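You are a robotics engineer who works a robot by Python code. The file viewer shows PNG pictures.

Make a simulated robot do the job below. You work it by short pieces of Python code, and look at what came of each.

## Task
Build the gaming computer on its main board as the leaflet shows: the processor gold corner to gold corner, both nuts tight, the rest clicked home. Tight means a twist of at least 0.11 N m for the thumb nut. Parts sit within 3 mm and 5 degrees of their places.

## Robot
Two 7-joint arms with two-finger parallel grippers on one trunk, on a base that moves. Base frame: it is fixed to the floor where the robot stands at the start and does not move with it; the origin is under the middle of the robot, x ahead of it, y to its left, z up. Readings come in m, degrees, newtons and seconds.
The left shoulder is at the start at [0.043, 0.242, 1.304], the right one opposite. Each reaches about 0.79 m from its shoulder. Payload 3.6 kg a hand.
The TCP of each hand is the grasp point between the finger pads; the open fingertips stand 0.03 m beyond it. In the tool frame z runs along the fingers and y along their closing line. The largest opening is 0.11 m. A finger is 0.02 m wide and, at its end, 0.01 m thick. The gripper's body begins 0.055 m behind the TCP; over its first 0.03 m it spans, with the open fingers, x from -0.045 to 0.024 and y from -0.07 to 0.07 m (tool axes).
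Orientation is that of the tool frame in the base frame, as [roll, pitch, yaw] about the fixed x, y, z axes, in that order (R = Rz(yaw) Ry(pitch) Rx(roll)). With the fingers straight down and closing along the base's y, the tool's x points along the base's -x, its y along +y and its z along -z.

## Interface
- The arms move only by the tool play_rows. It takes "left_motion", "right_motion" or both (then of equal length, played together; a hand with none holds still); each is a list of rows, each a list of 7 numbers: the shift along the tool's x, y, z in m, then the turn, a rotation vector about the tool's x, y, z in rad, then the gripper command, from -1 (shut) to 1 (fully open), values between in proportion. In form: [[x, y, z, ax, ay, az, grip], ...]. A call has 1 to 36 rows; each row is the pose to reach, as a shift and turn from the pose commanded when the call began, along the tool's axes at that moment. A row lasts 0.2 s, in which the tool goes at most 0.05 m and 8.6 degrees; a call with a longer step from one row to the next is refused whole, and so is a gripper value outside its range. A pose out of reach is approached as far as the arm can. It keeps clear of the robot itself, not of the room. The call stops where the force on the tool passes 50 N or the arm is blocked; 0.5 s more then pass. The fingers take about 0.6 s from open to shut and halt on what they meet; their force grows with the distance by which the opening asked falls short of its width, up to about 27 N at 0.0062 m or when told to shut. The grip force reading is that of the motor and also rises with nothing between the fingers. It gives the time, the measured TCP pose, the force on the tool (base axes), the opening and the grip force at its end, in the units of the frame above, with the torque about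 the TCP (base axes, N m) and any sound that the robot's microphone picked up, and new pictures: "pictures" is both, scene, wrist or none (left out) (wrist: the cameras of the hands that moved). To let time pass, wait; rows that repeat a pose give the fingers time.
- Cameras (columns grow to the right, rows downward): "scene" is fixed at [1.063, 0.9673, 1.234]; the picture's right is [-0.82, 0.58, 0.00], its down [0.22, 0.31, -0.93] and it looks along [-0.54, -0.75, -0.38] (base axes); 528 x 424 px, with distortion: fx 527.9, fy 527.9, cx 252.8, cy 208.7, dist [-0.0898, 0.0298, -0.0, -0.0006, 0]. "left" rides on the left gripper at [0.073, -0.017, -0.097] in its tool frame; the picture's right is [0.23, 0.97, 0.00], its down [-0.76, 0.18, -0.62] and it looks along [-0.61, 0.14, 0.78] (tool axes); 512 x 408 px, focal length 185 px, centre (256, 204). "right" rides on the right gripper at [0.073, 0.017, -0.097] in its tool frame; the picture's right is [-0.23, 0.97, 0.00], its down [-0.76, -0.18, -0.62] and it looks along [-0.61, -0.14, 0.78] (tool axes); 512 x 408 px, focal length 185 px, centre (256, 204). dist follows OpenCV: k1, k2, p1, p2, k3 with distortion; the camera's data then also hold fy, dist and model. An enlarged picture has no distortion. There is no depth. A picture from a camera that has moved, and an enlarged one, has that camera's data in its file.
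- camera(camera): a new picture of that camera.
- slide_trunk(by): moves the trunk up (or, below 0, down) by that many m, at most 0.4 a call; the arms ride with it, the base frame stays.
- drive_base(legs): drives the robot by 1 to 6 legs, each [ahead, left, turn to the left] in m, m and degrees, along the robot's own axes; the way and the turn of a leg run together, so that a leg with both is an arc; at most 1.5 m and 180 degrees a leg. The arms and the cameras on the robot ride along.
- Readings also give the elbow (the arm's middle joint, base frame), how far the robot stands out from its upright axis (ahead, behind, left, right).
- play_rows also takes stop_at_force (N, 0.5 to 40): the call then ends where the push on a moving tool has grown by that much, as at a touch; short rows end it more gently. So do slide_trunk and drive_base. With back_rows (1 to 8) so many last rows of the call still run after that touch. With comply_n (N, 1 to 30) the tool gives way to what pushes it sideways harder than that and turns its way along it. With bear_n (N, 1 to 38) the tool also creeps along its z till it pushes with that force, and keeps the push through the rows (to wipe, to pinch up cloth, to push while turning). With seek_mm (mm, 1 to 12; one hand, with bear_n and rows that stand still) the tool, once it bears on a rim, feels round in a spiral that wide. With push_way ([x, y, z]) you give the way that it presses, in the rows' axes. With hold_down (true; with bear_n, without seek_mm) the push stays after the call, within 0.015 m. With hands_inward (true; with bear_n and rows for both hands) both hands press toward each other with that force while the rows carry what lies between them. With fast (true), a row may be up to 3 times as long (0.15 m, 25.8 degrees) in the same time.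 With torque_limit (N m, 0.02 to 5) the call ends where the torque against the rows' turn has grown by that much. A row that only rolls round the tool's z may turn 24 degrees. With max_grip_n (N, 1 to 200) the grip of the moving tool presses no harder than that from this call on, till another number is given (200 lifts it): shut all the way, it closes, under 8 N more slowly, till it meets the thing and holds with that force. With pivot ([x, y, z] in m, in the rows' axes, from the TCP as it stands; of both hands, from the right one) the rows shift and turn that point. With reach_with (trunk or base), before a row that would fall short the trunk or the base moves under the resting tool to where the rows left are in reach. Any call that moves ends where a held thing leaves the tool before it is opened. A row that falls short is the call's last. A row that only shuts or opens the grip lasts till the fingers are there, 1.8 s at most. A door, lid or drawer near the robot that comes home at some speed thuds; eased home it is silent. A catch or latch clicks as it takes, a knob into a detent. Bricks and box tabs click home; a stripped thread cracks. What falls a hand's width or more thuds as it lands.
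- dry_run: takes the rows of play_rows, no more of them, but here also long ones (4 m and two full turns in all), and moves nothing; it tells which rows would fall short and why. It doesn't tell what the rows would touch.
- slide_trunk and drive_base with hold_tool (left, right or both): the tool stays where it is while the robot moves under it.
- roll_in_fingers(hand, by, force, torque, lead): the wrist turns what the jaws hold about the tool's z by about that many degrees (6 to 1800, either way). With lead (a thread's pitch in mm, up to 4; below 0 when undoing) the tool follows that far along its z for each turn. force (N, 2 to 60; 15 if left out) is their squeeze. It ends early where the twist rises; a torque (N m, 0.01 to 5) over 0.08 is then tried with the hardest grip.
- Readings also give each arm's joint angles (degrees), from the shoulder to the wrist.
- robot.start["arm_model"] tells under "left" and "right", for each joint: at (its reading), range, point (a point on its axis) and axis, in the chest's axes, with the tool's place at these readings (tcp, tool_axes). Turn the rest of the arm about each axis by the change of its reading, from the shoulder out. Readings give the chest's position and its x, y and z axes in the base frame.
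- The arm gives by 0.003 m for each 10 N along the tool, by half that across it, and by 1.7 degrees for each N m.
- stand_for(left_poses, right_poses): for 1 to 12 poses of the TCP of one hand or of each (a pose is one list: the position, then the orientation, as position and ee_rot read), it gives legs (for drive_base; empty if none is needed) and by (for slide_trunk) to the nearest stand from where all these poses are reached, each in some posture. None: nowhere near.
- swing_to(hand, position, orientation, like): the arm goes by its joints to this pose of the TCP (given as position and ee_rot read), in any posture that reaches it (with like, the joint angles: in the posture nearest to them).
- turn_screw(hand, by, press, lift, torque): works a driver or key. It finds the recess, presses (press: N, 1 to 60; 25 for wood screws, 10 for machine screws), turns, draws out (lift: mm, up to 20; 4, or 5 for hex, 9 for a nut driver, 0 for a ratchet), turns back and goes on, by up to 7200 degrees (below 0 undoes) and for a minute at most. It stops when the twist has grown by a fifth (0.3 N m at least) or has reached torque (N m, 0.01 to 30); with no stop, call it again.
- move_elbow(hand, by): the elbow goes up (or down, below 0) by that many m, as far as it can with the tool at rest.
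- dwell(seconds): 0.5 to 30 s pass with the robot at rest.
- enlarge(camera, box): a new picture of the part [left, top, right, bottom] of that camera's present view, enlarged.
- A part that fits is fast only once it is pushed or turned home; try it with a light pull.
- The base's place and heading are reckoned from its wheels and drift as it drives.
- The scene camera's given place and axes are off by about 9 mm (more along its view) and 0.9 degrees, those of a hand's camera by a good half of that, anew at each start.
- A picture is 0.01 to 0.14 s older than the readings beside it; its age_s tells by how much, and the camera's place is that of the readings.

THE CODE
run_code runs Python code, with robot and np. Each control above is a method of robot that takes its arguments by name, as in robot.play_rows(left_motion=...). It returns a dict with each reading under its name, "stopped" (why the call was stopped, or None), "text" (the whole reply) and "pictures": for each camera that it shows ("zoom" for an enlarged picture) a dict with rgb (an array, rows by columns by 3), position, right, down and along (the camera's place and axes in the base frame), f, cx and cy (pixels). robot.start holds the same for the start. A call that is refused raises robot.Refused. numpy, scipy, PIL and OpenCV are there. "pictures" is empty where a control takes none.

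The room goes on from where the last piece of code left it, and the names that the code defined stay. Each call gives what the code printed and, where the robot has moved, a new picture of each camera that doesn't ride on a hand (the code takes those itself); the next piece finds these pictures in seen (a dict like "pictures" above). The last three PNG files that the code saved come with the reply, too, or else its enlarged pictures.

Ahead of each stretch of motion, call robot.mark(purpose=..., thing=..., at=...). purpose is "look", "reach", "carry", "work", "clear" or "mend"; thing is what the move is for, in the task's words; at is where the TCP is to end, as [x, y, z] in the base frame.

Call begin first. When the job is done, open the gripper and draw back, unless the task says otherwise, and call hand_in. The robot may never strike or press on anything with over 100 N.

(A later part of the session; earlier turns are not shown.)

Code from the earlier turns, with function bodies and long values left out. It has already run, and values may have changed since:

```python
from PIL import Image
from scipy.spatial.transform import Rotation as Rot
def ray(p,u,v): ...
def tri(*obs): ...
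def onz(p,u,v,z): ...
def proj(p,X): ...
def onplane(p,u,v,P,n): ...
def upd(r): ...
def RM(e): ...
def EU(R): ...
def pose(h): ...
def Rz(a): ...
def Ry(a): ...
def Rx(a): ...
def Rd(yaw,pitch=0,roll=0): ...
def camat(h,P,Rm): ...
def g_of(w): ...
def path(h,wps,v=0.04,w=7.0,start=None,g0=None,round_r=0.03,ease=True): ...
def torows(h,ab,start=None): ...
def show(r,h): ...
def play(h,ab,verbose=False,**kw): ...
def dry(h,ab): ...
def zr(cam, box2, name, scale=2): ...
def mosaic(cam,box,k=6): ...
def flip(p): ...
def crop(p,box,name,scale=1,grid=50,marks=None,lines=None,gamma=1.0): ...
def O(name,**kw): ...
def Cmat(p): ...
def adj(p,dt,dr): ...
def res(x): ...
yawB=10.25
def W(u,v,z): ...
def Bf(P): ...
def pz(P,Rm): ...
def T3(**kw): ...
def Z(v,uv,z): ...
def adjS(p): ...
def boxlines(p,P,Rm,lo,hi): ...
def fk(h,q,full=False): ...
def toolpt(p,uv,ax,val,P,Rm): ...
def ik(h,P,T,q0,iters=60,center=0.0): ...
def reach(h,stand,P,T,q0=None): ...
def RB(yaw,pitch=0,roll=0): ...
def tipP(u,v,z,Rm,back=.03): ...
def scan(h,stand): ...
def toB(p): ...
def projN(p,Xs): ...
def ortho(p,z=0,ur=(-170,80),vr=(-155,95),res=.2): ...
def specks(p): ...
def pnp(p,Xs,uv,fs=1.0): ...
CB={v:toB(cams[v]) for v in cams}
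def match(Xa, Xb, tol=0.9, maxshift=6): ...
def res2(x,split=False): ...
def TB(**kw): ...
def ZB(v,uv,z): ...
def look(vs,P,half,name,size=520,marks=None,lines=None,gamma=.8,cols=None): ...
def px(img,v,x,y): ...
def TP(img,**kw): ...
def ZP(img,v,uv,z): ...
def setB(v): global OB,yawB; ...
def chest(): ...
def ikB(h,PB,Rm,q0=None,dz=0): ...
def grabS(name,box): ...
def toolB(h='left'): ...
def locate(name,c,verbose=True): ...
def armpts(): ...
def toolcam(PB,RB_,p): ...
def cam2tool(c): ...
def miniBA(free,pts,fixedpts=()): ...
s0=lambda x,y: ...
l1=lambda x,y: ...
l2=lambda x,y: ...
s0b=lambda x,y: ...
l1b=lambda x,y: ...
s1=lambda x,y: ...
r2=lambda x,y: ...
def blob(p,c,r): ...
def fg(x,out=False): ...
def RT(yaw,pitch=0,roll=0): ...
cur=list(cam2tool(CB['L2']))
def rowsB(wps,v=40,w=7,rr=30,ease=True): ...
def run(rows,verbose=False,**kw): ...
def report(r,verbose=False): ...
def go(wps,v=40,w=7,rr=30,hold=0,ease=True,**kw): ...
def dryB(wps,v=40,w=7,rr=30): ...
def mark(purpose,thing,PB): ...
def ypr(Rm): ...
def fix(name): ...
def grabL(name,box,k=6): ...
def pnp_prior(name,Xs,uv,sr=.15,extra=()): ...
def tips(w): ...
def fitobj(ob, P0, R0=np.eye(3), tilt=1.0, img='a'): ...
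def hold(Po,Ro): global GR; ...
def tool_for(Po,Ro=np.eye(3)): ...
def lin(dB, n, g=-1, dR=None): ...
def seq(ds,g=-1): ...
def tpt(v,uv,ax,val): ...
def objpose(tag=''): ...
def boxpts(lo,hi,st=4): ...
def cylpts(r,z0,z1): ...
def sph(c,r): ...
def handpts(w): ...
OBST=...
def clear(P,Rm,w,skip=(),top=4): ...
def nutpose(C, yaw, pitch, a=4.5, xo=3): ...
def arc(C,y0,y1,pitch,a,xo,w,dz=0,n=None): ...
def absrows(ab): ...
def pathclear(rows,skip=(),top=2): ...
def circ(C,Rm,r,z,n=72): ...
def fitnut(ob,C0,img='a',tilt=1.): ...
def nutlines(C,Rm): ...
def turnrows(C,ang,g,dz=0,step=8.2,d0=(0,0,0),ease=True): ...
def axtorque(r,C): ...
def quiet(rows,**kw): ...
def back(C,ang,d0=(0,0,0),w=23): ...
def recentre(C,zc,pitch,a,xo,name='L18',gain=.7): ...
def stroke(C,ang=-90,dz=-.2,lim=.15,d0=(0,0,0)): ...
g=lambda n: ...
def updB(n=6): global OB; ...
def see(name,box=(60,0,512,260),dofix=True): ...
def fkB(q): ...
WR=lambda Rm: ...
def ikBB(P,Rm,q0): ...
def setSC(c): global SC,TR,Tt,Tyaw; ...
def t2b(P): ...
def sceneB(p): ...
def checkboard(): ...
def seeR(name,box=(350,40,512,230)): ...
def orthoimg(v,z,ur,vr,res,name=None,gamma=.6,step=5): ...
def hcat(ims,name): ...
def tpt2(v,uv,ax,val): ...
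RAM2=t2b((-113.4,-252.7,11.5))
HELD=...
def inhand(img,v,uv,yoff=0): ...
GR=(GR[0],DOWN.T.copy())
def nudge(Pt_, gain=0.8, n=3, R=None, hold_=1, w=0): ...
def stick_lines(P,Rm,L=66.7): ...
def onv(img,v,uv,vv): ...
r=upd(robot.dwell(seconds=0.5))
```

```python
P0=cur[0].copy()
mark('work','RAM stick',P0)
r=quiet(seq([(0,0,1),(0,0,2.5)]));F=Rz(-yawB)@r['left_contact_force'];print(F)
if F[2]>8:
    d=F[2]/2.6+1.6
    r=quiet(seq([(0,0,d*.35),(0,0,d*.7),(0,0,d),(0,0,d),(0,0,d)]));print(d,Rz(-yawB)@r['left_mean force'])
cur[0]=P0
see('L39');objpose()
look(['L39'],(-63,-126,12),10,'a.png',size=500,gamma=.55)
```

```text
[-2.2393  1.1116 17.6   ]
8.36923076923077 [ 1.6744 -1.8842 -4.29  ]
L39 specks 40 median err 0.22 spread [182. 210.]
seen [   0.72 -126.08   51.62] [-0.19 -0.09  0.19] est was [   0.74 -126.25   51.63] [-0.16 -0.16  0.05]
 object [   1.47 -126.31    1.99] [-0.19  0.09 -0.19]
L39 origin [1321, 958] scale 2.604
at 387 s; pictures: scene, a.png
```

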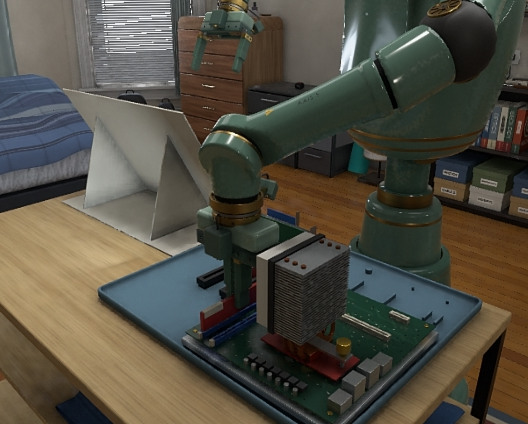

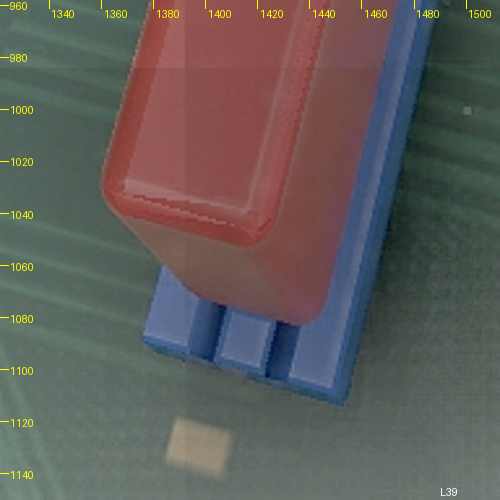

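```python
checkboard()
print(RAM2, Tyaw, t2b((-113.4,-197.7,11.5)))
OBST['ram2T']=((-190,-262,-24),(-38,-244,-12));OBST['ramO']=((-65,-129.3,8),(68.6,-122.9,37.6))
grabL('L40',[60,0,512,260])
CB['L40']=CB['L39']
C2=t2b((-113.4,-197.7,11.5))
look(['L39','L28','L29'],(-50,-197.8,8),16,'a.png',size=620,gamma=.6)
look(['L28','L29','R10'],(-177,-197.8,8),16,'b.png',size=620,gamma=.6)
```

```text
Sb specks 27 median err 0.10 spread [224. 166.]
board in tray: socket at [-2.43  1.18  0.  ] turned 0.60
[-113.8396 -252.783    11.5   ] -0.6005051955976463 [-113.0508 -197.703    11.5   ]
L39 origin [1962, 948] scale 2.033
L28 origin [1236, 259] scale 3.543
L29 origin [1209, -43] scale 3.212
L28 origin [807, 959] scale 2.206
L29 origin [682, 695] scale 1.856
R10 origin [570, 736] scale 7.381
at 387 s; pictures: a.png, b.png
```

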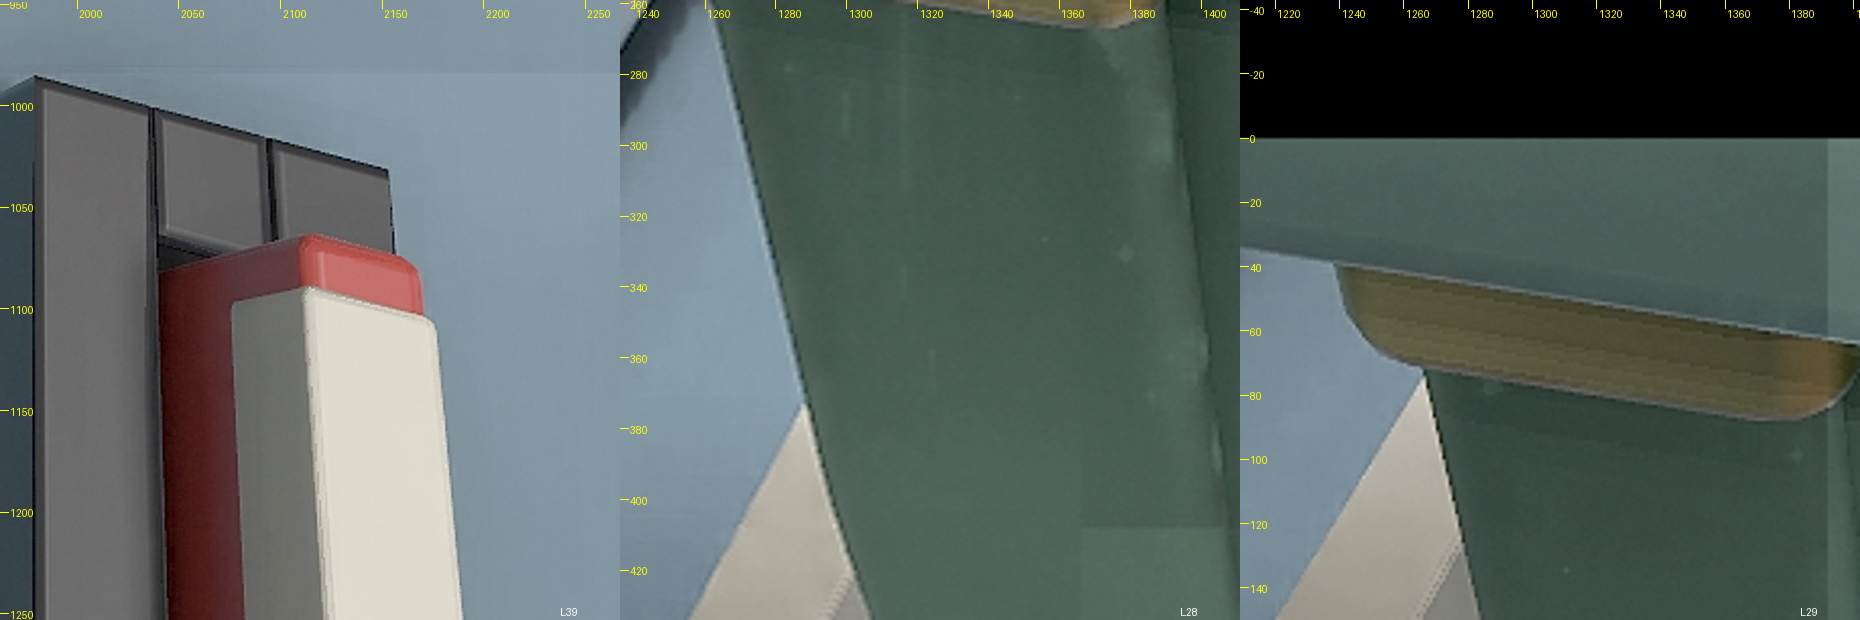

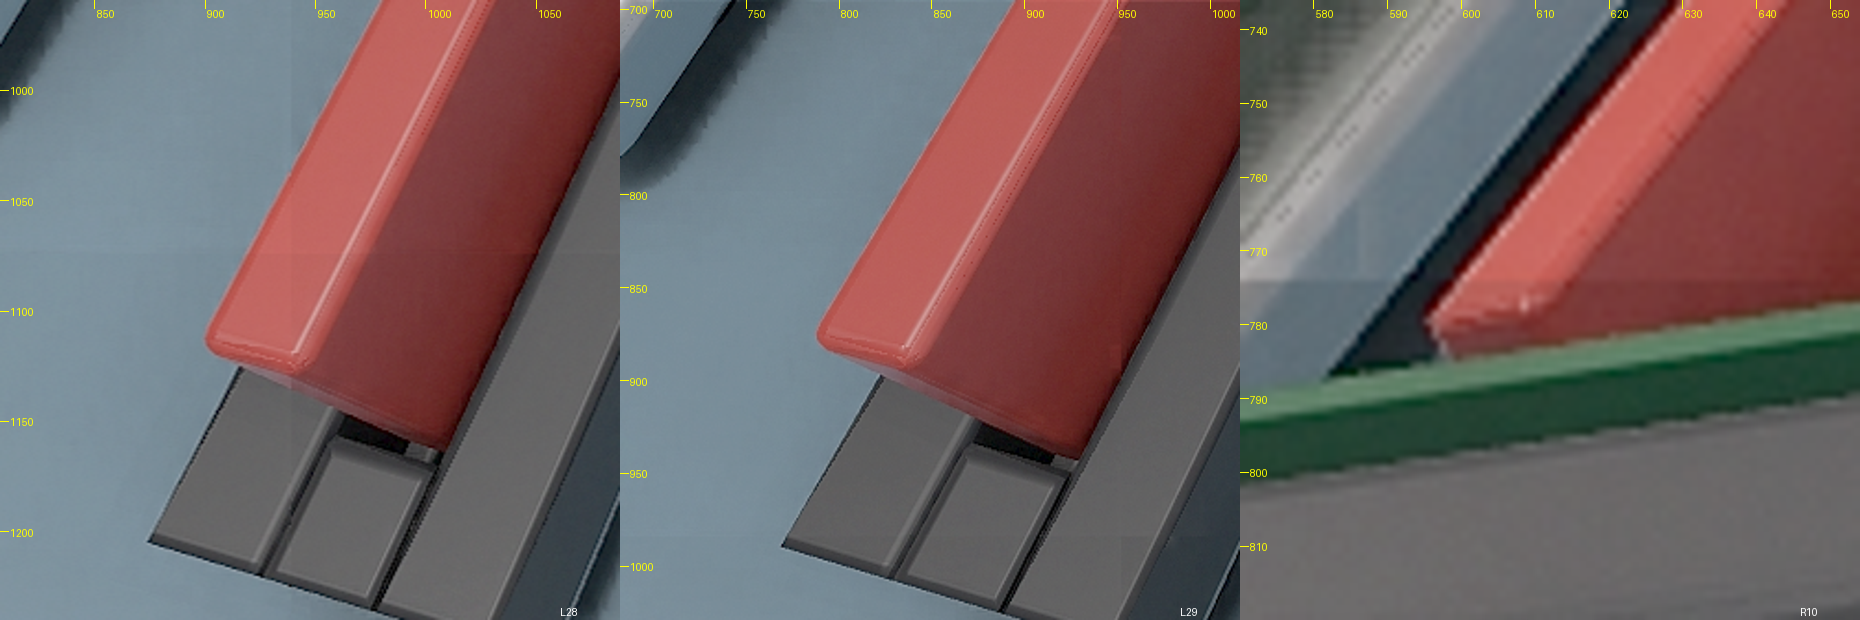

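```python
print('far',ZP('a','L39',(300,232),11.3).round(2),ZP('a','L39',(418,260),11.3).round(2))
print('near',ZP('b','L28',(200,350),11.3).round(2),ZP('b','L28',(308,378),11.3).round(2))
cur[0]=cur[0]+[-.45,.5,1.65]
Rg=RT(-0.6,0,0)
wps=[(cur[0]+[0,0,-.5],cur[1],14,4),(cur[0]+[0,0,26],cur[1],14),((-113.2,-197.6,62),Rg,14),((-113.2,-197.6,26),Rg,14,14)]
rows=rowsB(wps,v=40,rr=18)
for l in rows: print((cur[0]+cur[1]@np.array(l[:3])*1000).round(1),round((l[6]+1)*55,1))
OBST['ram1T']=((-190,-207,-24),(-38,-189,-12))
pathclear(rows,skip=('ramO',));print(robot.dry_run(left_motion=rows)['text'])
```

```text
far [ -47.18 -196.21   11.3 ] [ -47.07 -201.98   11.3 ]
near [-180.06 -194.95   11.3 ] [-179.99 -200.83   11.3 ]
[   0.3 -125.6   57.9] 14.0
[  -8.9 -131.4   77.8] 14.0
[ -40.5 -151.5   73.1] 14.0
[ -72.3 -171.6   68.2] 14.0
[-103.5 -191.4   63.2] 14.0
[-113.2 -197.6   52.5] 14.0
[-113.2 -197.6   39.3] 14.0
[-113.2 -197.6   30. ] 14.0
[-113.2 -197.6   26. ] 14.0
clearance [(8.0, 'tips', 'ram1T', 8), (12.0, 'tips', 'ram1T', 7), (14.9, 'tips', 'atx', 0), (21.3, 'tips', 'ram1T', 6)]
every row is in reach
at 387 s; pictures: scene
```

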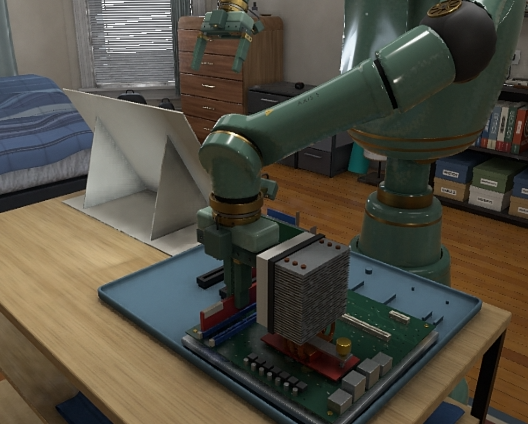

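```python
P0=cur[0].copy();R0_=cur[1].copy();Rg=RT(-0.5,0,0)
mark('clear','RAM stick',P0+[0,0,24])
r=quiet(absrows([(P0,R0_,14)]))
mark('reach','second RAM stick',(-113.6,-198.5,26))
wps=[(P0+[0,0,34],R0_,14,14),((-113.6,-198.5,62),Rg,14),((-113.6,-198.5,26),Rg,14,12)]
rows=rowsB(wps,v=38,rr=12)
for l in rows: print((cur[0]+cur[1]@np.array(l[:3])*1000).round(1),round((l[6]+1)*55,1))
h0=HELD;HELD=0;pathclear(rows);HELD=h0
ok=all(abs((cur[0]+cur[1]@np.array(l[:3])*1000)[1]-P0[1])<1.5 or (cur[0]+cur[1]@np.array(l[:3])*1000)[2]>72 for l in rows[:3]);print(ok)
if ok:
    r=run(rows+[rows[-1]]);see('L41')
    look(['L41'],(-177,-198,8),14,'a.png',size=700,gamma=.6)
```

```text
[   0.3 -125.6   58.8] 14.0
[   0.3 -125.6   69.3] 14.0
[   0.3 -125.6   81.6] 14.0
[ -14.5 -135.1   84. ] 14.0
[ -42.2 -152.8   77.9] 14.0
[ -69.8 -170.5   71.7] 14.0
[ -97.4 -188.1   65.6] 14.0
[-113.6 -198.5   57.6] 14.0
[-113.6 -198.5   47.1] 14.0
[-113.6 -198.5   36.5] 14.0
[-113.6 -198.5   29.2] 14.0
[-113.6 -198.5   26. ] 14.0
clearance [(3.3, 'tips', 'ramO', 0), (3.8, 'tips', 'ramO', 1), (8.0, 'tips', 'ram1T', 11), (11.2, 'tips', 'ram1T', 10)]
True
t 391.2 stopped: None | read [-112.4 -201.4   24. ] est [-113.6 -198.5   26. ] F [ 0.4  0.1 -0.3] T [0.04 0.01 0.05] w 0.014 gf 0.0 q [56.7, 42.5, -89.1, 85.4, 85.1, -76.7, 100.9] elbow [-187.   43.  346.]
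L41 specks 29 median err 0.20 spread [109. 186.]
seen [-114.02 -199.66   25.27] [-0.15 -0.35 -0.19] est was [-113.6 -198.5   26. ] [-0.5 -0.  -0. ]
L41 origin [1227, 854] scale 2.222
at 391 s; pictures: scene, a.png
```

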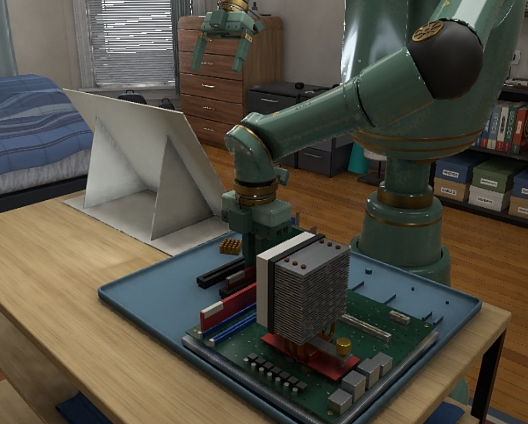

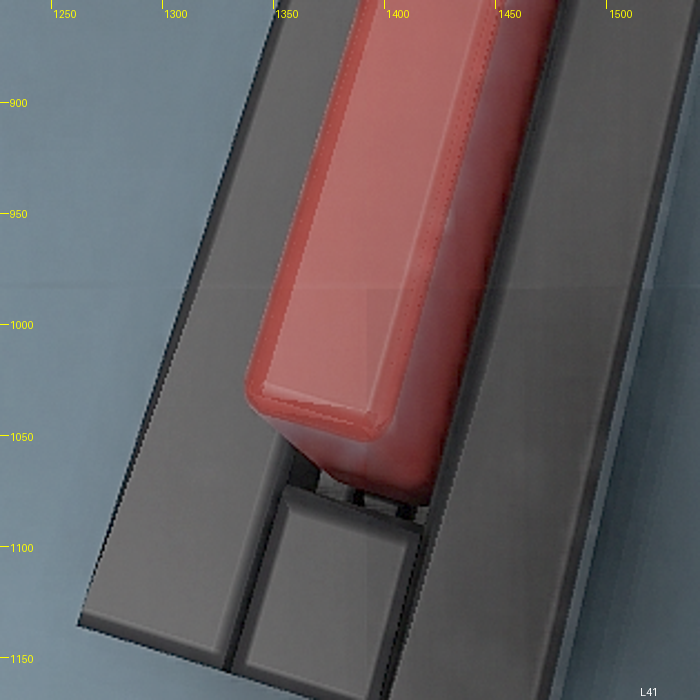

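```python
P1=cur[0]+[.3,.9,.5]
R1=Rot.from_rotvec(np.radians([.1,.25,-.25])).as_matrix()@cur[1];print(ypr(R1))
r=run(absrows([(P1,R1,11),(P1,R1,0),(P1,R1,0),(P1,R1,0)]));see('L42')
look(['L42'],(-178,-198,8),10,'a.png',size=900,gamma=.55)
grabS('S21',[180,240,290,360]);seeR('R11')
```

```text
[-0.4  -0.6  -0.29]
t 392.3 stopped: None | read [-114.5 -199.8   24.4] est [-113.7 -198.8   25.8] F [-0.4  0.2 -0.5] T [ 0.    0.01 -0.02] w 0.0048 gf 26.6 q [56.7, 42.7, -89.1, 85.6, 85.2, -76.7, 100.3] elbow [-186.   44.  345.]
L42 specks 31 median err 0.21 spread [109. 186.]
seen [-113.83 -198.45   25.82] [-0.67 -0.38 -0.17] est was [-113.72 -198.76   25.77] [-0.4  -0.6  -0.29]
L42 origin [1288, 920] scale 3.982
R11 specks 20 median err 0.13 spread [122. 211.]
at 392 s; pictures: scene, a.png
```

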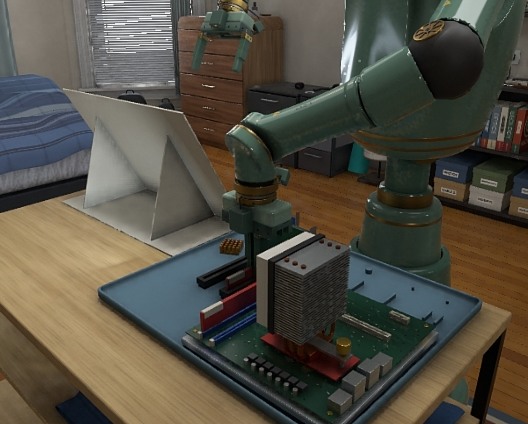

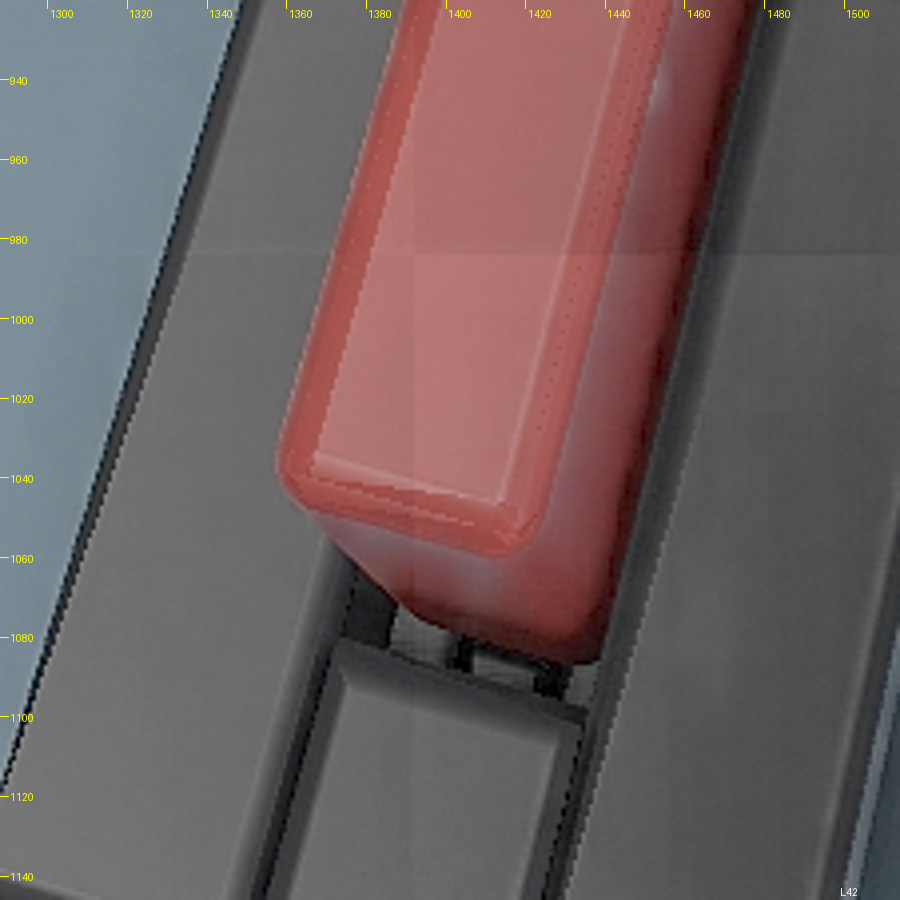

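```python
GR1=GR
n1=(ZP('a','L42',(272,480),11.3)+ZP('a','L42',(535,562),11.3))/2;print('near top',n1)
# same picks on the first stick, seated (L39) for reference
a_=ZB('L39',(1358.5,1035.6),36.9);b_=ZB('L39',(1423.9,1054),36.9);print('first seated',(a_+b_)/2)
dn=np.array([1.9,-126.1,2.0])-(a_+b_)/2;print(dn)
Rs=Rz(-.6)
Po=n1+Rs@np.array([dn[0],0,-34.9]);print(Po)
hold(Po,Rs)
Rlean=Rot.from_rotvec([np.radians(2),0,0]).as_matrix()
Pt,Rt=tool_for((1.9,-102.1,2.0),Rlean);print(Pt,ypr(Rt),clear(Pt,Rt,6,top=5))
Ph,_=tool_for((1.5,-102.6,11.5),Rlean)
wps=[(cur[0]+[0,0,32],cur[1],0,12),((-45,-152,100),Rt,0),(Ph+[0,-1.5,38],Rt,0),(Ph,Rt,0,10)]
rows=rowsB(wps,v=34,rr=20)
stick=boxpts((-66.7,-3,0),(66.7,3,35.3),2)
def objclear(rows,pts,skip=(),top=4):
    out=[]
    for i,l in enumerate(rows):
      for s in(.5,1):
        l=np.array(rows[i])*s+(1-s)*(np.array(rows[i-1]) if i else 0)
        P=cur[0]+cur[1]@l[:3]*1000;Rm=cur[1]@Rot.from_rotvec(l[3:6]).as_matrix();Q=P+(GR[0]+pts@GR[1].T)@Rm.T
        best=[]
        for n,(lo,hi) in OBST.items():
            if n in skip: continue
            D=np.maximum(np.array(lo)-Q,Q-np.array(hi));d=np.where((D<0).all(1),D.max(1),np.linalg.norm(np.maximum(D,0),axis=1));best.append((round(float(d.min()),1),n,i))
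        out.append(min(best))
    print('load',out)
objclear(rows,stick,skip=('floor','ram1T','slots'));pathclear(rows,top=4);print(robot.dry_run(left_motion=rows)['text'])
for l in rows: print((cur[0]+cur[1]@np.array(l[:3])*1000).round(1))
```

```text
near top [-179.695 -197.765   11.3  ]
first seated [ -64.635 -126.085   36.9  ]
[ 66.535  -0.015 -34.9  ]
[-113.1636 -198.4617  -23.6   ]
in hand [-0.99 -0.15 49.41]
[   1.2368 -103.8217   51.3869] [-0.06 -0.38 -2.17] [(1.1, 'body', 'fan'), (5.8, 'tips', 'ramO'), (11.1, 'shank', 'ramO'), (11.8, 'tips', 'slots'), (20.8, 'tips', 'board')]
load [(30.1, 'gpuT', 0), (30.1, 'gpuT', 0), (30.1, 'gpuT', 1), (30.1, 'gpuT', 1), (30.1, 'gpuT', 2), (30.1, 'gpuT', 2), (34.5, 'gpuT', 3), (35.4, 'board', 3), (31.9, 'atx', 4), (27.3, 'atx', 4), (26.1, 'atx', 5), (29.0, 'ramO', 5), (21.3, 'ramO', 6), (16.3, 'ramO', 6), (12.4, 'ramO', 7), (12.2, 'ramO', 7), (12.5, 'ramO', 8), (17.0, 'ramO', 8), (16.1, 'ramO', 9), (16.3, 'ramO', 9), (16.3, 'ramO', 10), (16.3, 'ramO', 10), (16.3, 'ramO', 11), (16.4, 'ramO', 11), (16.4, 'ramO', 12), (14.1, 'board', 12), (12.8, 'board', 13), (11.4, 'board', 13)]
clearance [(1.6, 'body', 'fan', 13), (1.7, 'body', 'fan', 12), (2.0, 'body', 'fan', 11), (2.3, 'body', 'fan', 10), (5.2, 'body', 'fan', 9), (12.6, 'tips', 'ram1T', 0)]
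every row is in reach
[-113.8 -198.5   30.7]
[-113.8 -198.5   39.9]
[-113.8 -198.5   50.8]
[-105.1 -192.5   62.8]
[ -83.1 -177.7   76.6]
[ -60.4 -162.4   90.6]
[ -38.1 -144.7   99.2]
[ -16.4 -123.2   99.3]
[  -0.8 -107.4   96.4]
[   0.8 -105.4   88. ]
[   0.8 -105.    79. ]
[   0.8 -104.7   69.9]
[   0.8 -104.4   63.6]
[   0.8 -104.3   60.9]
at 392 s; pictures: scene
```

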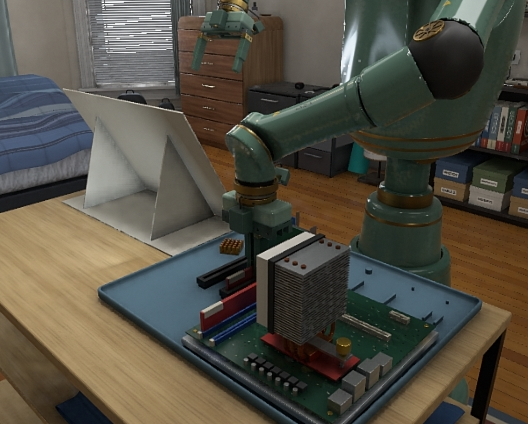

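```python
Ph,_=tool_for((1.5,-102.9,11.5),Rlean)
wps=[(cur[0]+[0,0,32],cur[1],0,12),((-45,-153,100),Rt,0),(Ph+[0,-2.5,38],Rt,0),(Ph,Rt,0,10)]
mark('carry','second RAM stick',Ph)
r=go(wps,v=34,rr=20,hold=1)
see('L43');objpose()
grabS('S22',[180,270,290,360])
look(['L43'],(-63,-102,12),12,'a.png',size=800,gamma=.55)
look(['S22'],(55,-106,15),24,'b.png',size=800,gamma=.5)
print(clear(*cur,6))
```

```text
t 395.4 stopped: None | read [   1.8 -105.3   60.7] est [   0.8 -104.6   60.9] F [ 0.3 -0.1  0.2] T [-0.01  0.04 -0.01] w 0.0048 gf 26.6 q [61.3, 49.1, -84.9, 68.6, 97.8, -78.5, 75.1] elbow [-181.   71.  376.]
L43 specks 45 median err 0.20 spread [159. 210.]
seen [   1.88 -104.94   61.09] [ 0.01 -0.28 -2.25] est was [   0.84 -104.62   60.89] [-0.06 -0.38 -2.17]
 object [   2.63 -103.15   11.71] [ 2.08 -0.09  0.07]
L43 origin [1304, 964] scale 3.687
S22 origin [130, 243] scale 3.670
[(2.3, 'body', 'fan'), (5.1, 'tips', 'ramO'), (20.8, 'shank', 'ramO'), (21.5, 'tips', 'slots')]
at 395 s; pictures: scene, a.png, b.png
```

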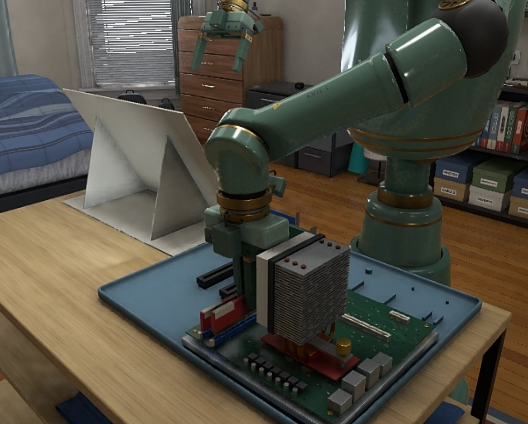

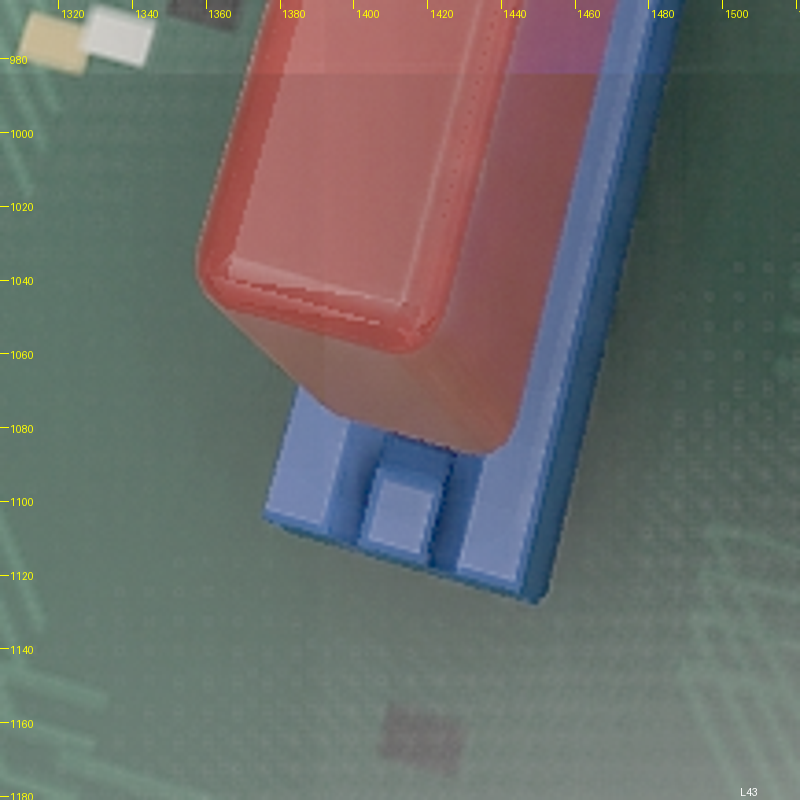

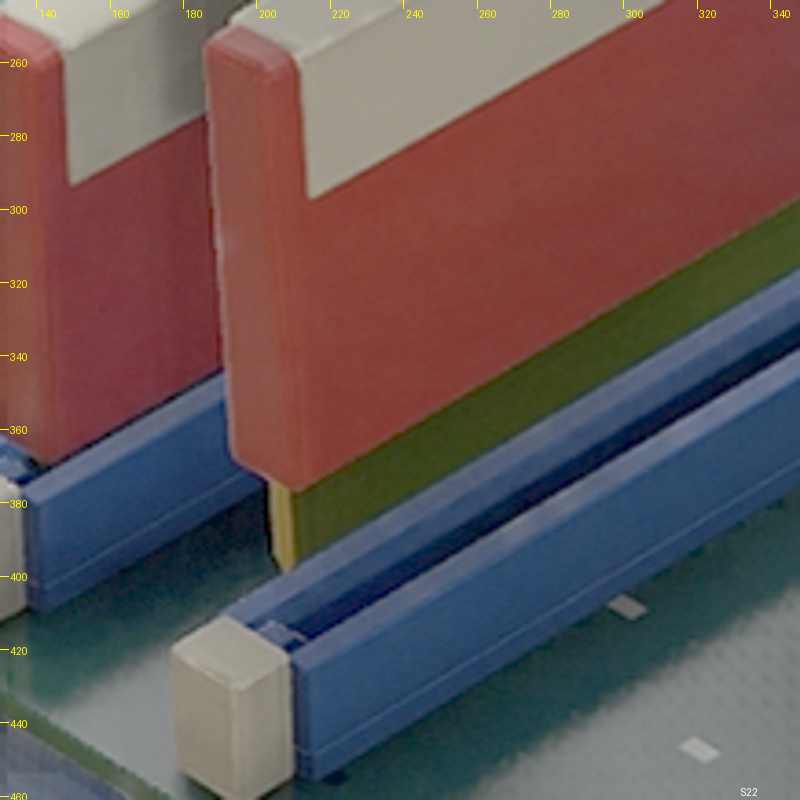

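```python
print('slot end',((ZP('a','L43',(266,512),8)+ZP('a','L43',(522,582),8))/2).round(2))
print('far tongue corner',onv('b','S22',(288,575),-102.4))
nudge((1.8,-102.1,9.0),gain=.8,R=Rlean)
see('L44');objpose()
grabS('S23',[180,270,290,360])
look(['L44'],(-63,-102,12),10,'a.png',size=800,gamma=.55)
look(['S23'],(68,-102,9),7,'b.png',size=700,gamma=.5)
```

```text
slot end [ -66.33 -102.15    8.  ]
far tongue corner [  67.78 -102.4    11.03]
t 396.3 stopped: None | read [  -0.5 -106.3   57.2] est [   1.3 -104.    58.4] F [-0.6 -0.3  0. ] T [-0.05  0.01  0.  ] w 0.0048 gf 27.4 q [60.9, 49.2, -84.8, 68.6, 97.5, -78.1, 74.9] elbow [-179.   75.  378.]
L44 specks 45 median err 0.19 spread [168. 210.]
seen [   0.88 -104.12   58.96] [-0.05 -0.27 -2.19] est was [   1.29 -104.05   58.39] [-0.04 -0.36 -2.19]
 object [   1.65 -102.38    9.57] [ 2.02 -0.11  0.01]
L44 origin [1329, 970] scale 4.372
S23 origin [176, 376] scale 10.938
at 396 s; pictures: scene, a.png, b.png
```

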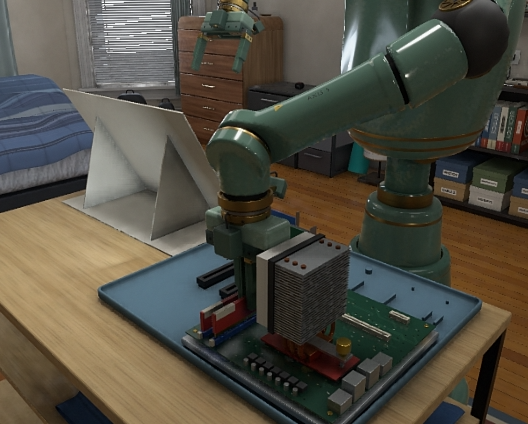

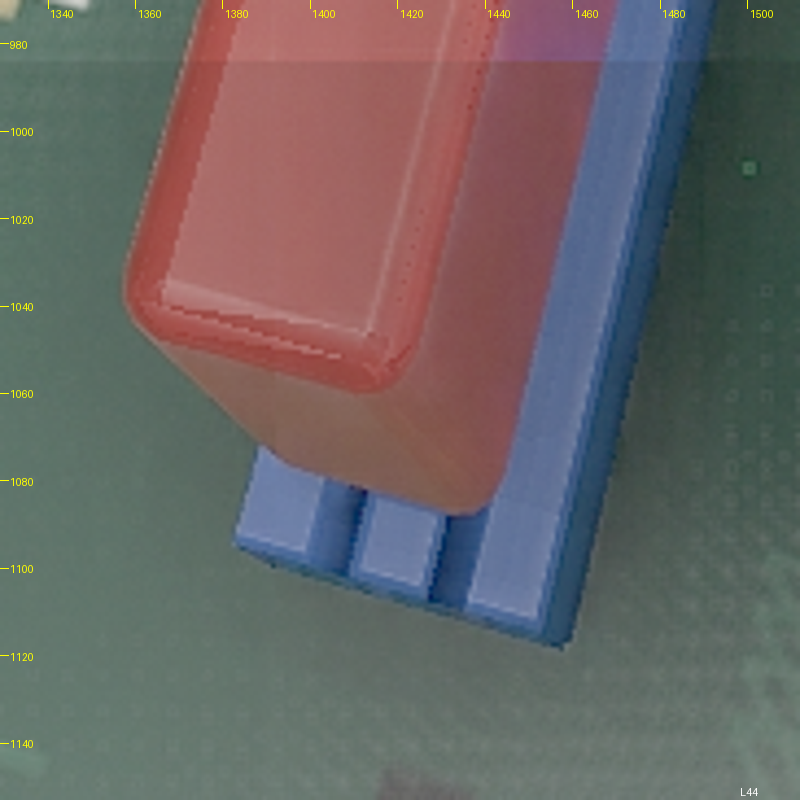

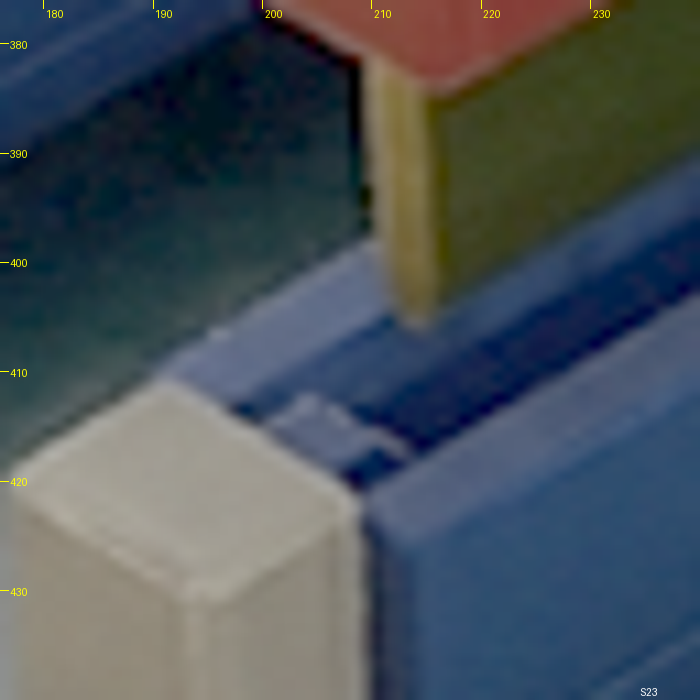

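```python
mark('work','second RAM stick',cur[0]+[0,0,-7.5])
r=run(seq([(0.1,0.2,-1)]*10),bear_n=22);print(Rz(-yawB)@r['left_contact_force'])
see('L45');objpose();print(clear(*cur,6))
grabS('S24',[180,270,290,360])
look(['L45'],(-63,-102,12),10,'a.png',size=600,gamma=.55)
look(['S24'],(45,-112,15),40,'b.png',size=900,gamma=.5)
```

```text
(pose taken from the reading)
t 398.6 stopped: None | read [   0.2 -102.9   51.8] est [   0.2 -102.9   51.8] F [ 0.2  1.1 22.7] T [ 0.1   0.2  -0.01] w 0.0048 gf 27.0 q [60.1, 47.9, -84.4, 66.0, 97.3, -77.1, 73.2] elbow [-182.   67.  372.]
heard: snap
[ 0.1937  1.0828 22.7   ]
L45 specks 42 median err 0.20 spread [158. 210.]
seen [   1.59 -104.02   51.68] [-0.   -0.24 -2.15] est was [   0.22 -102.94   51.81] [ 0.56 -0.3  -2.2 ]
 object [   2.37 -102.31    2.29] [ 1.98 -0.13  0.06]
[(1.3, 'body', 'fan'), (5.6, 'tips', 'ramO'), (11.4, 'shank', 'ramO'), (12.1, 'tips', 'slots')]
L45 origin [1314, 966] scale 3.109
S24 origin [75, 143] scale 2.521
at 399 s; pictures: scene, a.png, b.png
```

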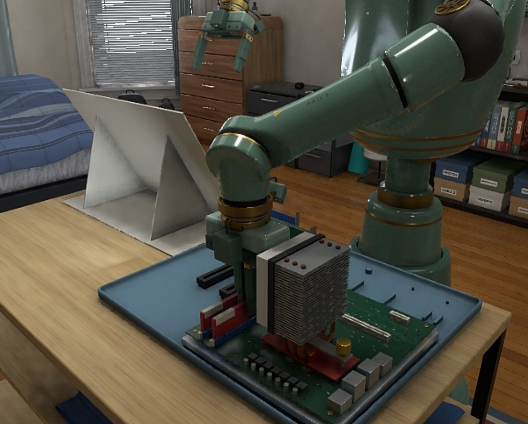

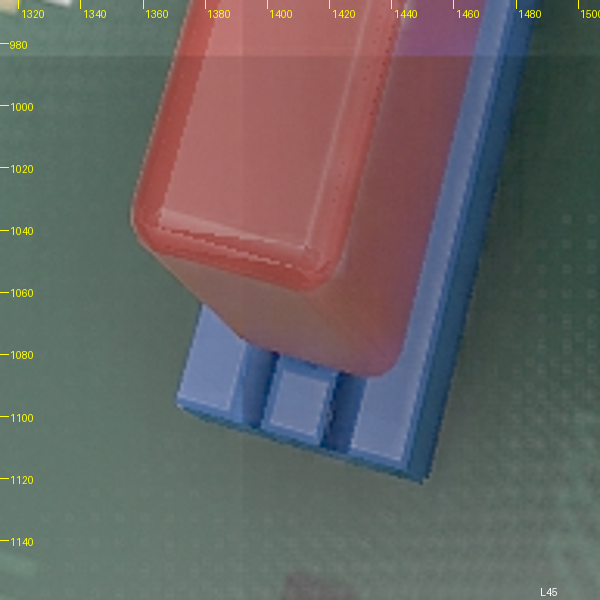

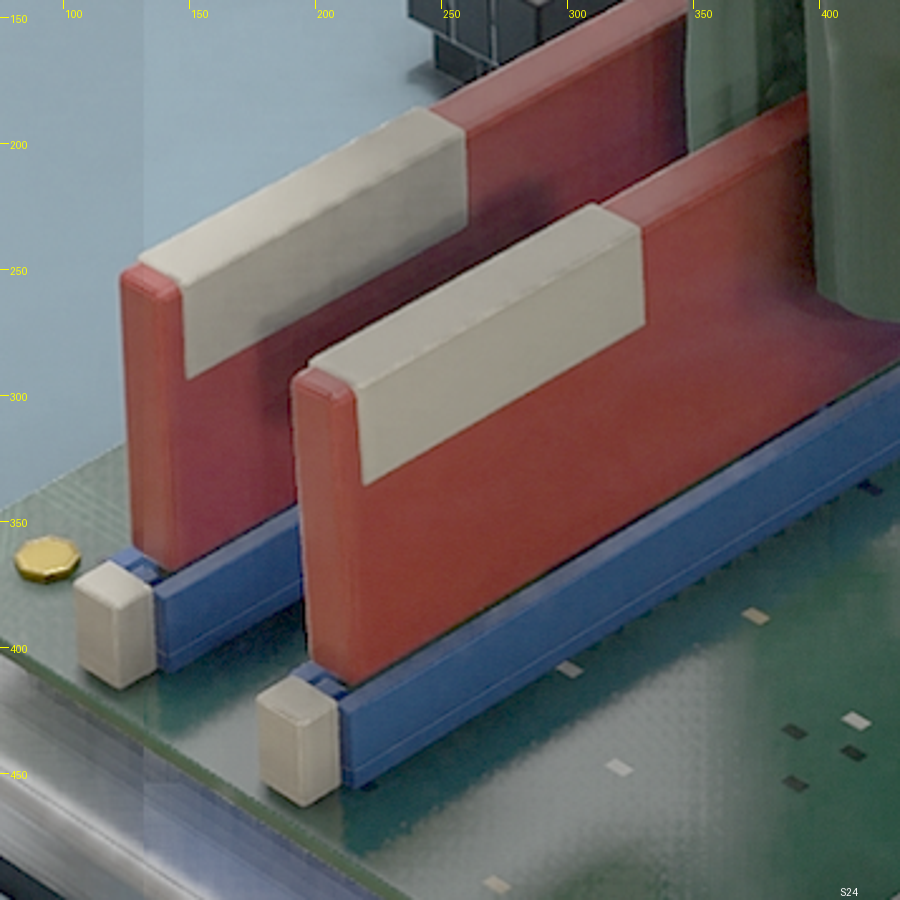

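```python
P0=cur[0].copy();R0_=cur[1].copy()
d=22.3/2.45+1.4
r=quiet([[0,0,-d*s/1000,0,0,0,-1] for s in(.25,.5,.75,1,1,1)]);Fm=Rz(-yawB)@r['left_mean force'];print(d,Fm)
cur[0]=P0
see('L46');objpose()
p=robot.enlarge(camera='right',box=[116,160,196,224])['pictures']['zoom'];Image.fromarray(p['rgb'][::-1,::-1]).resize((1024,816),Image.LANCZOS).save('a.png')
p=robot.enlarge(camera='right',box=[116,130,196,194])['pictures']['zoom'];Image.fromarray(p['rgb'][::-1,::-1]).resize((1024,816),Image.LANCZOS).save('b.png')
p=robot.enlarge(camera='right',box=[110,74,230,170])['pictures']['zoom'];Image.fromarray(p['rgb'][::-1,::-1]).resize((1280,1020),Image.LANCZOS).save('c.png')
```

```text
10.50204081632653 [ 0.7368 -1.7876 -2.32  ]
L46 specks 43 median err 0.22 spread [158. 210.]
seen [   1.59 -103.89   51.7 ] [-0.02 -0.21 -2.07] est was [   1.59 -104.02   51.68] [-0.   -0.24 -2.15]
 object [   2.39 -102.26    2.32] [ 1.9  -0.17  0.04]
at 400 s; pictures: scene, a.png, b.png, c.png
```

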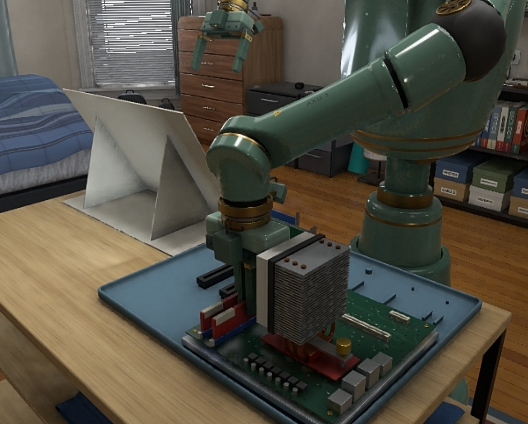

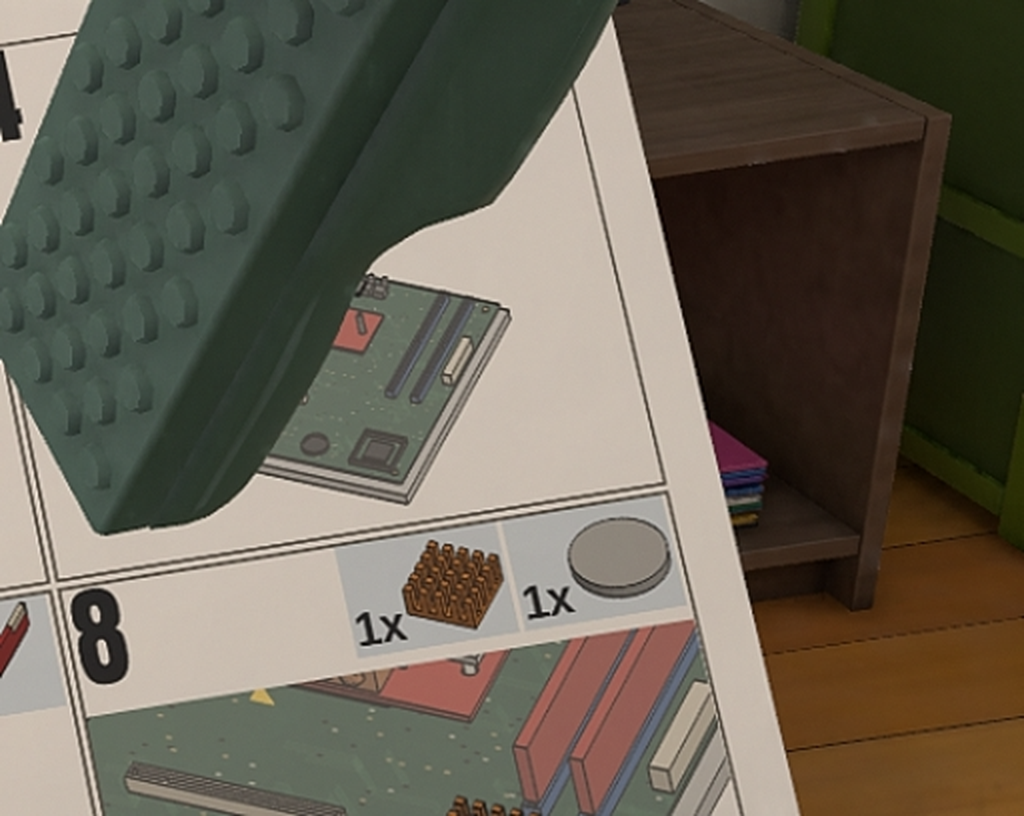

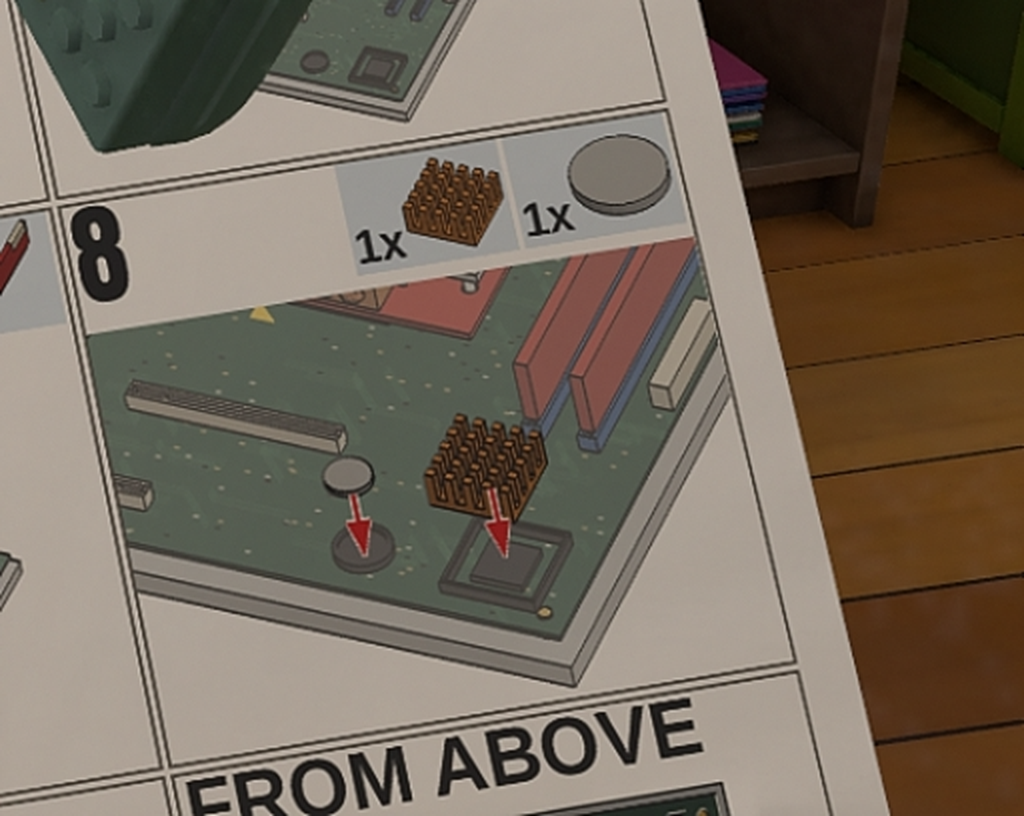

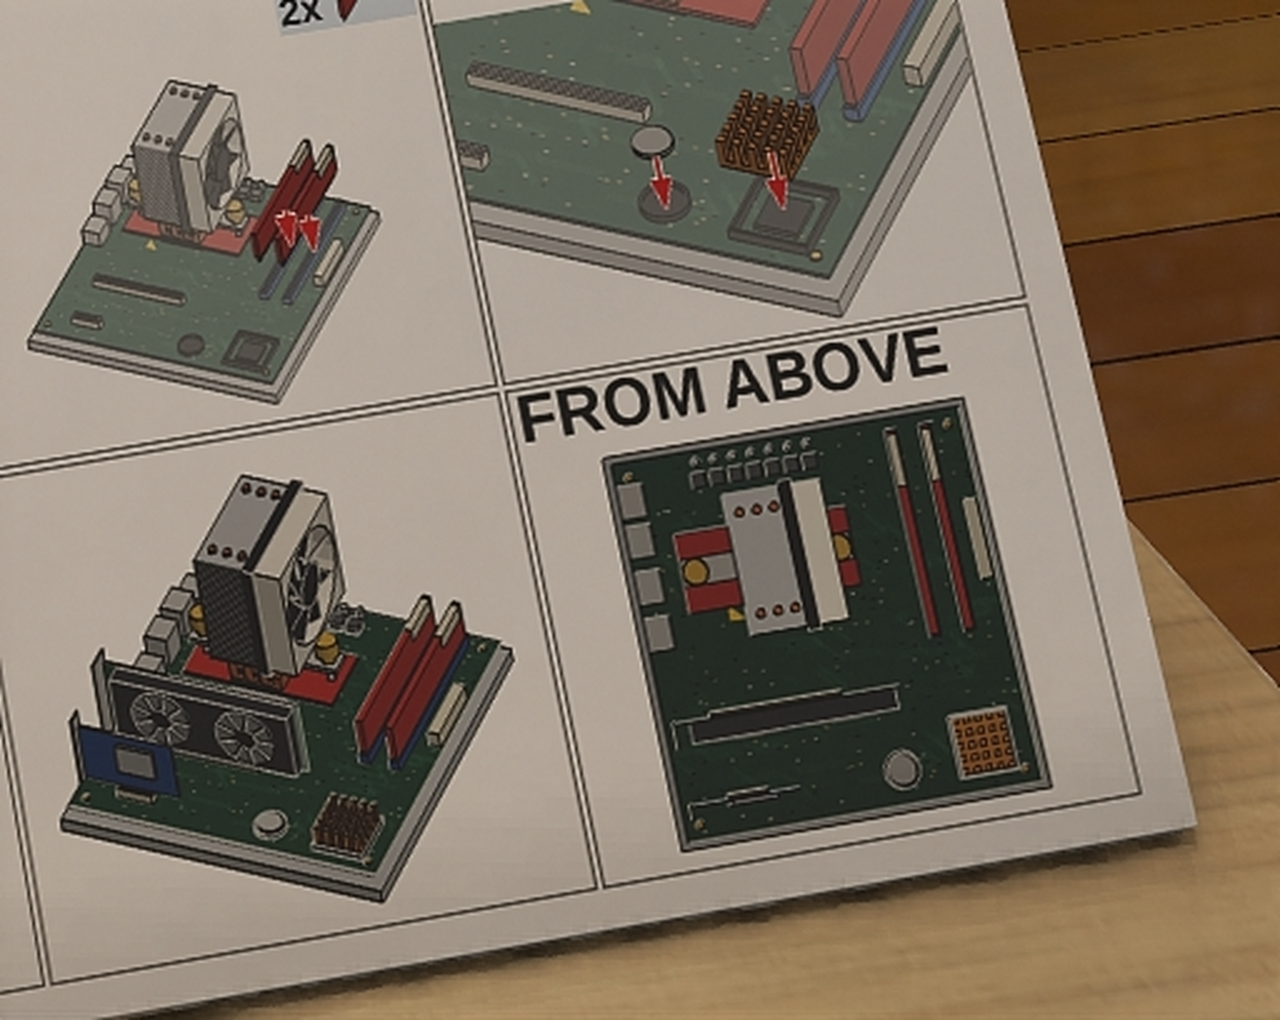

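```python
def vis(P,names=None):
    out=[]
    for v,p in CB.items():
        if names and v not in names: continue
        try:
            c=projN(p,np.array(P,float));H,W_=p['rgb'].shape[:2];d=(np.array(P)-p['position'])@p['along']
            if d>0 and 20<c[0]<W_-20 and 20<c[1]<H-20: out.append((round(p['f']/d,1),v,np.round(p['position']).astype(int).tolist()))
        except Exception as e: pass
    return sorted(out,reverse=True)
for x in vis((-145,-59.7,3))[:40]: print(x)
```

```text
(np.float64(7.9), 'L42', [-187, -212, 123])
(np.float64(7.9), 'L41', [-187, -214, 123])
(np.float64(7.5), 'L29', [-189, -267, 123])
(np.float64(7.3), 'L9', [-226, 35, 110])
(np.float64(7.1), 'L18', [-15, -65, 179])
(np.float64(6.9), 'L22', [-1, -69, 183])
(np.float64(6.8), 'L12', [-14, 73, 131])
(np.float64(6.6), 'L28', [-188, -267, 149])
(np.float64(6.5), 'L8', [-228, 36, 132])
(np.float64(6.1), 'L11', [-13, 72, 156])
(np.float64(5.9), 'L26', [-14, 24, 203])
(np.float64(5.9), 'L10', [-14, 76, 163])
(np.float64(5.7), 'L27', [-15, 31, 204])
(np.float64(4.6), 'L15', [-14, 77, 230])
(np.float64(4.4), 'L14', [-17, 75, 245])
(np.float64(4.3), 'L21', [-150, -67, 262])
(np.float64(4.0), 'S13', [444, 327, 420])
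(np.float64(4.0), 'S12', [444, 327, 420])
(np.float64(3.9), 'Sb', [444, 327, 420])
(np.float64(3.9), 'S5', [438, 333, 420])
(np.float64(3.9), 'S11', [444, 327, 420])
(np.float64(3.9), 'S10', [444, 327, 420])
(np.float64(3.9), 'S0', [438, 333, 420])
(np.float64(3.8), 'L17', [-321, 184, 45])
(np.float64(3.7), 'L25', [-339, -199, 204])
(np.float64(3.7), 'L19', [54, 169, 96])
(np.float64(3.7), 'L16', [-322, 185, 81])
(np.float64(3.5), 'L24', [-35, -77, 335])
(np.float64(3.4), 'L1', [-161, -3, 394])
(np.float64(2.5), 'R9', [-500, -573, 341])
(np.float64(2.5), 'R8', [-503, -573, 342])
(np.float64(2.5), 'R7', [-501, -573, 341])
(np.float64(2.5), 'R6', [-500, -573, 342])
(np.float64(2.5), 'R5', [-505, -572, 350])
(np.float64(2.5), 'R3', [-505, -572, 350])
(np.float64(2.5), 'R2', [-505, -573, 347])
(np.float64(2.5), 'R11', [-501, -573, 341])
(np.float64(2.5), 'R10', [-501, -573, 341])
(np.float64(2.3), 'L0', [-425, -83, 394])
at 400 s; pictures: none, as the robot has not moved
```

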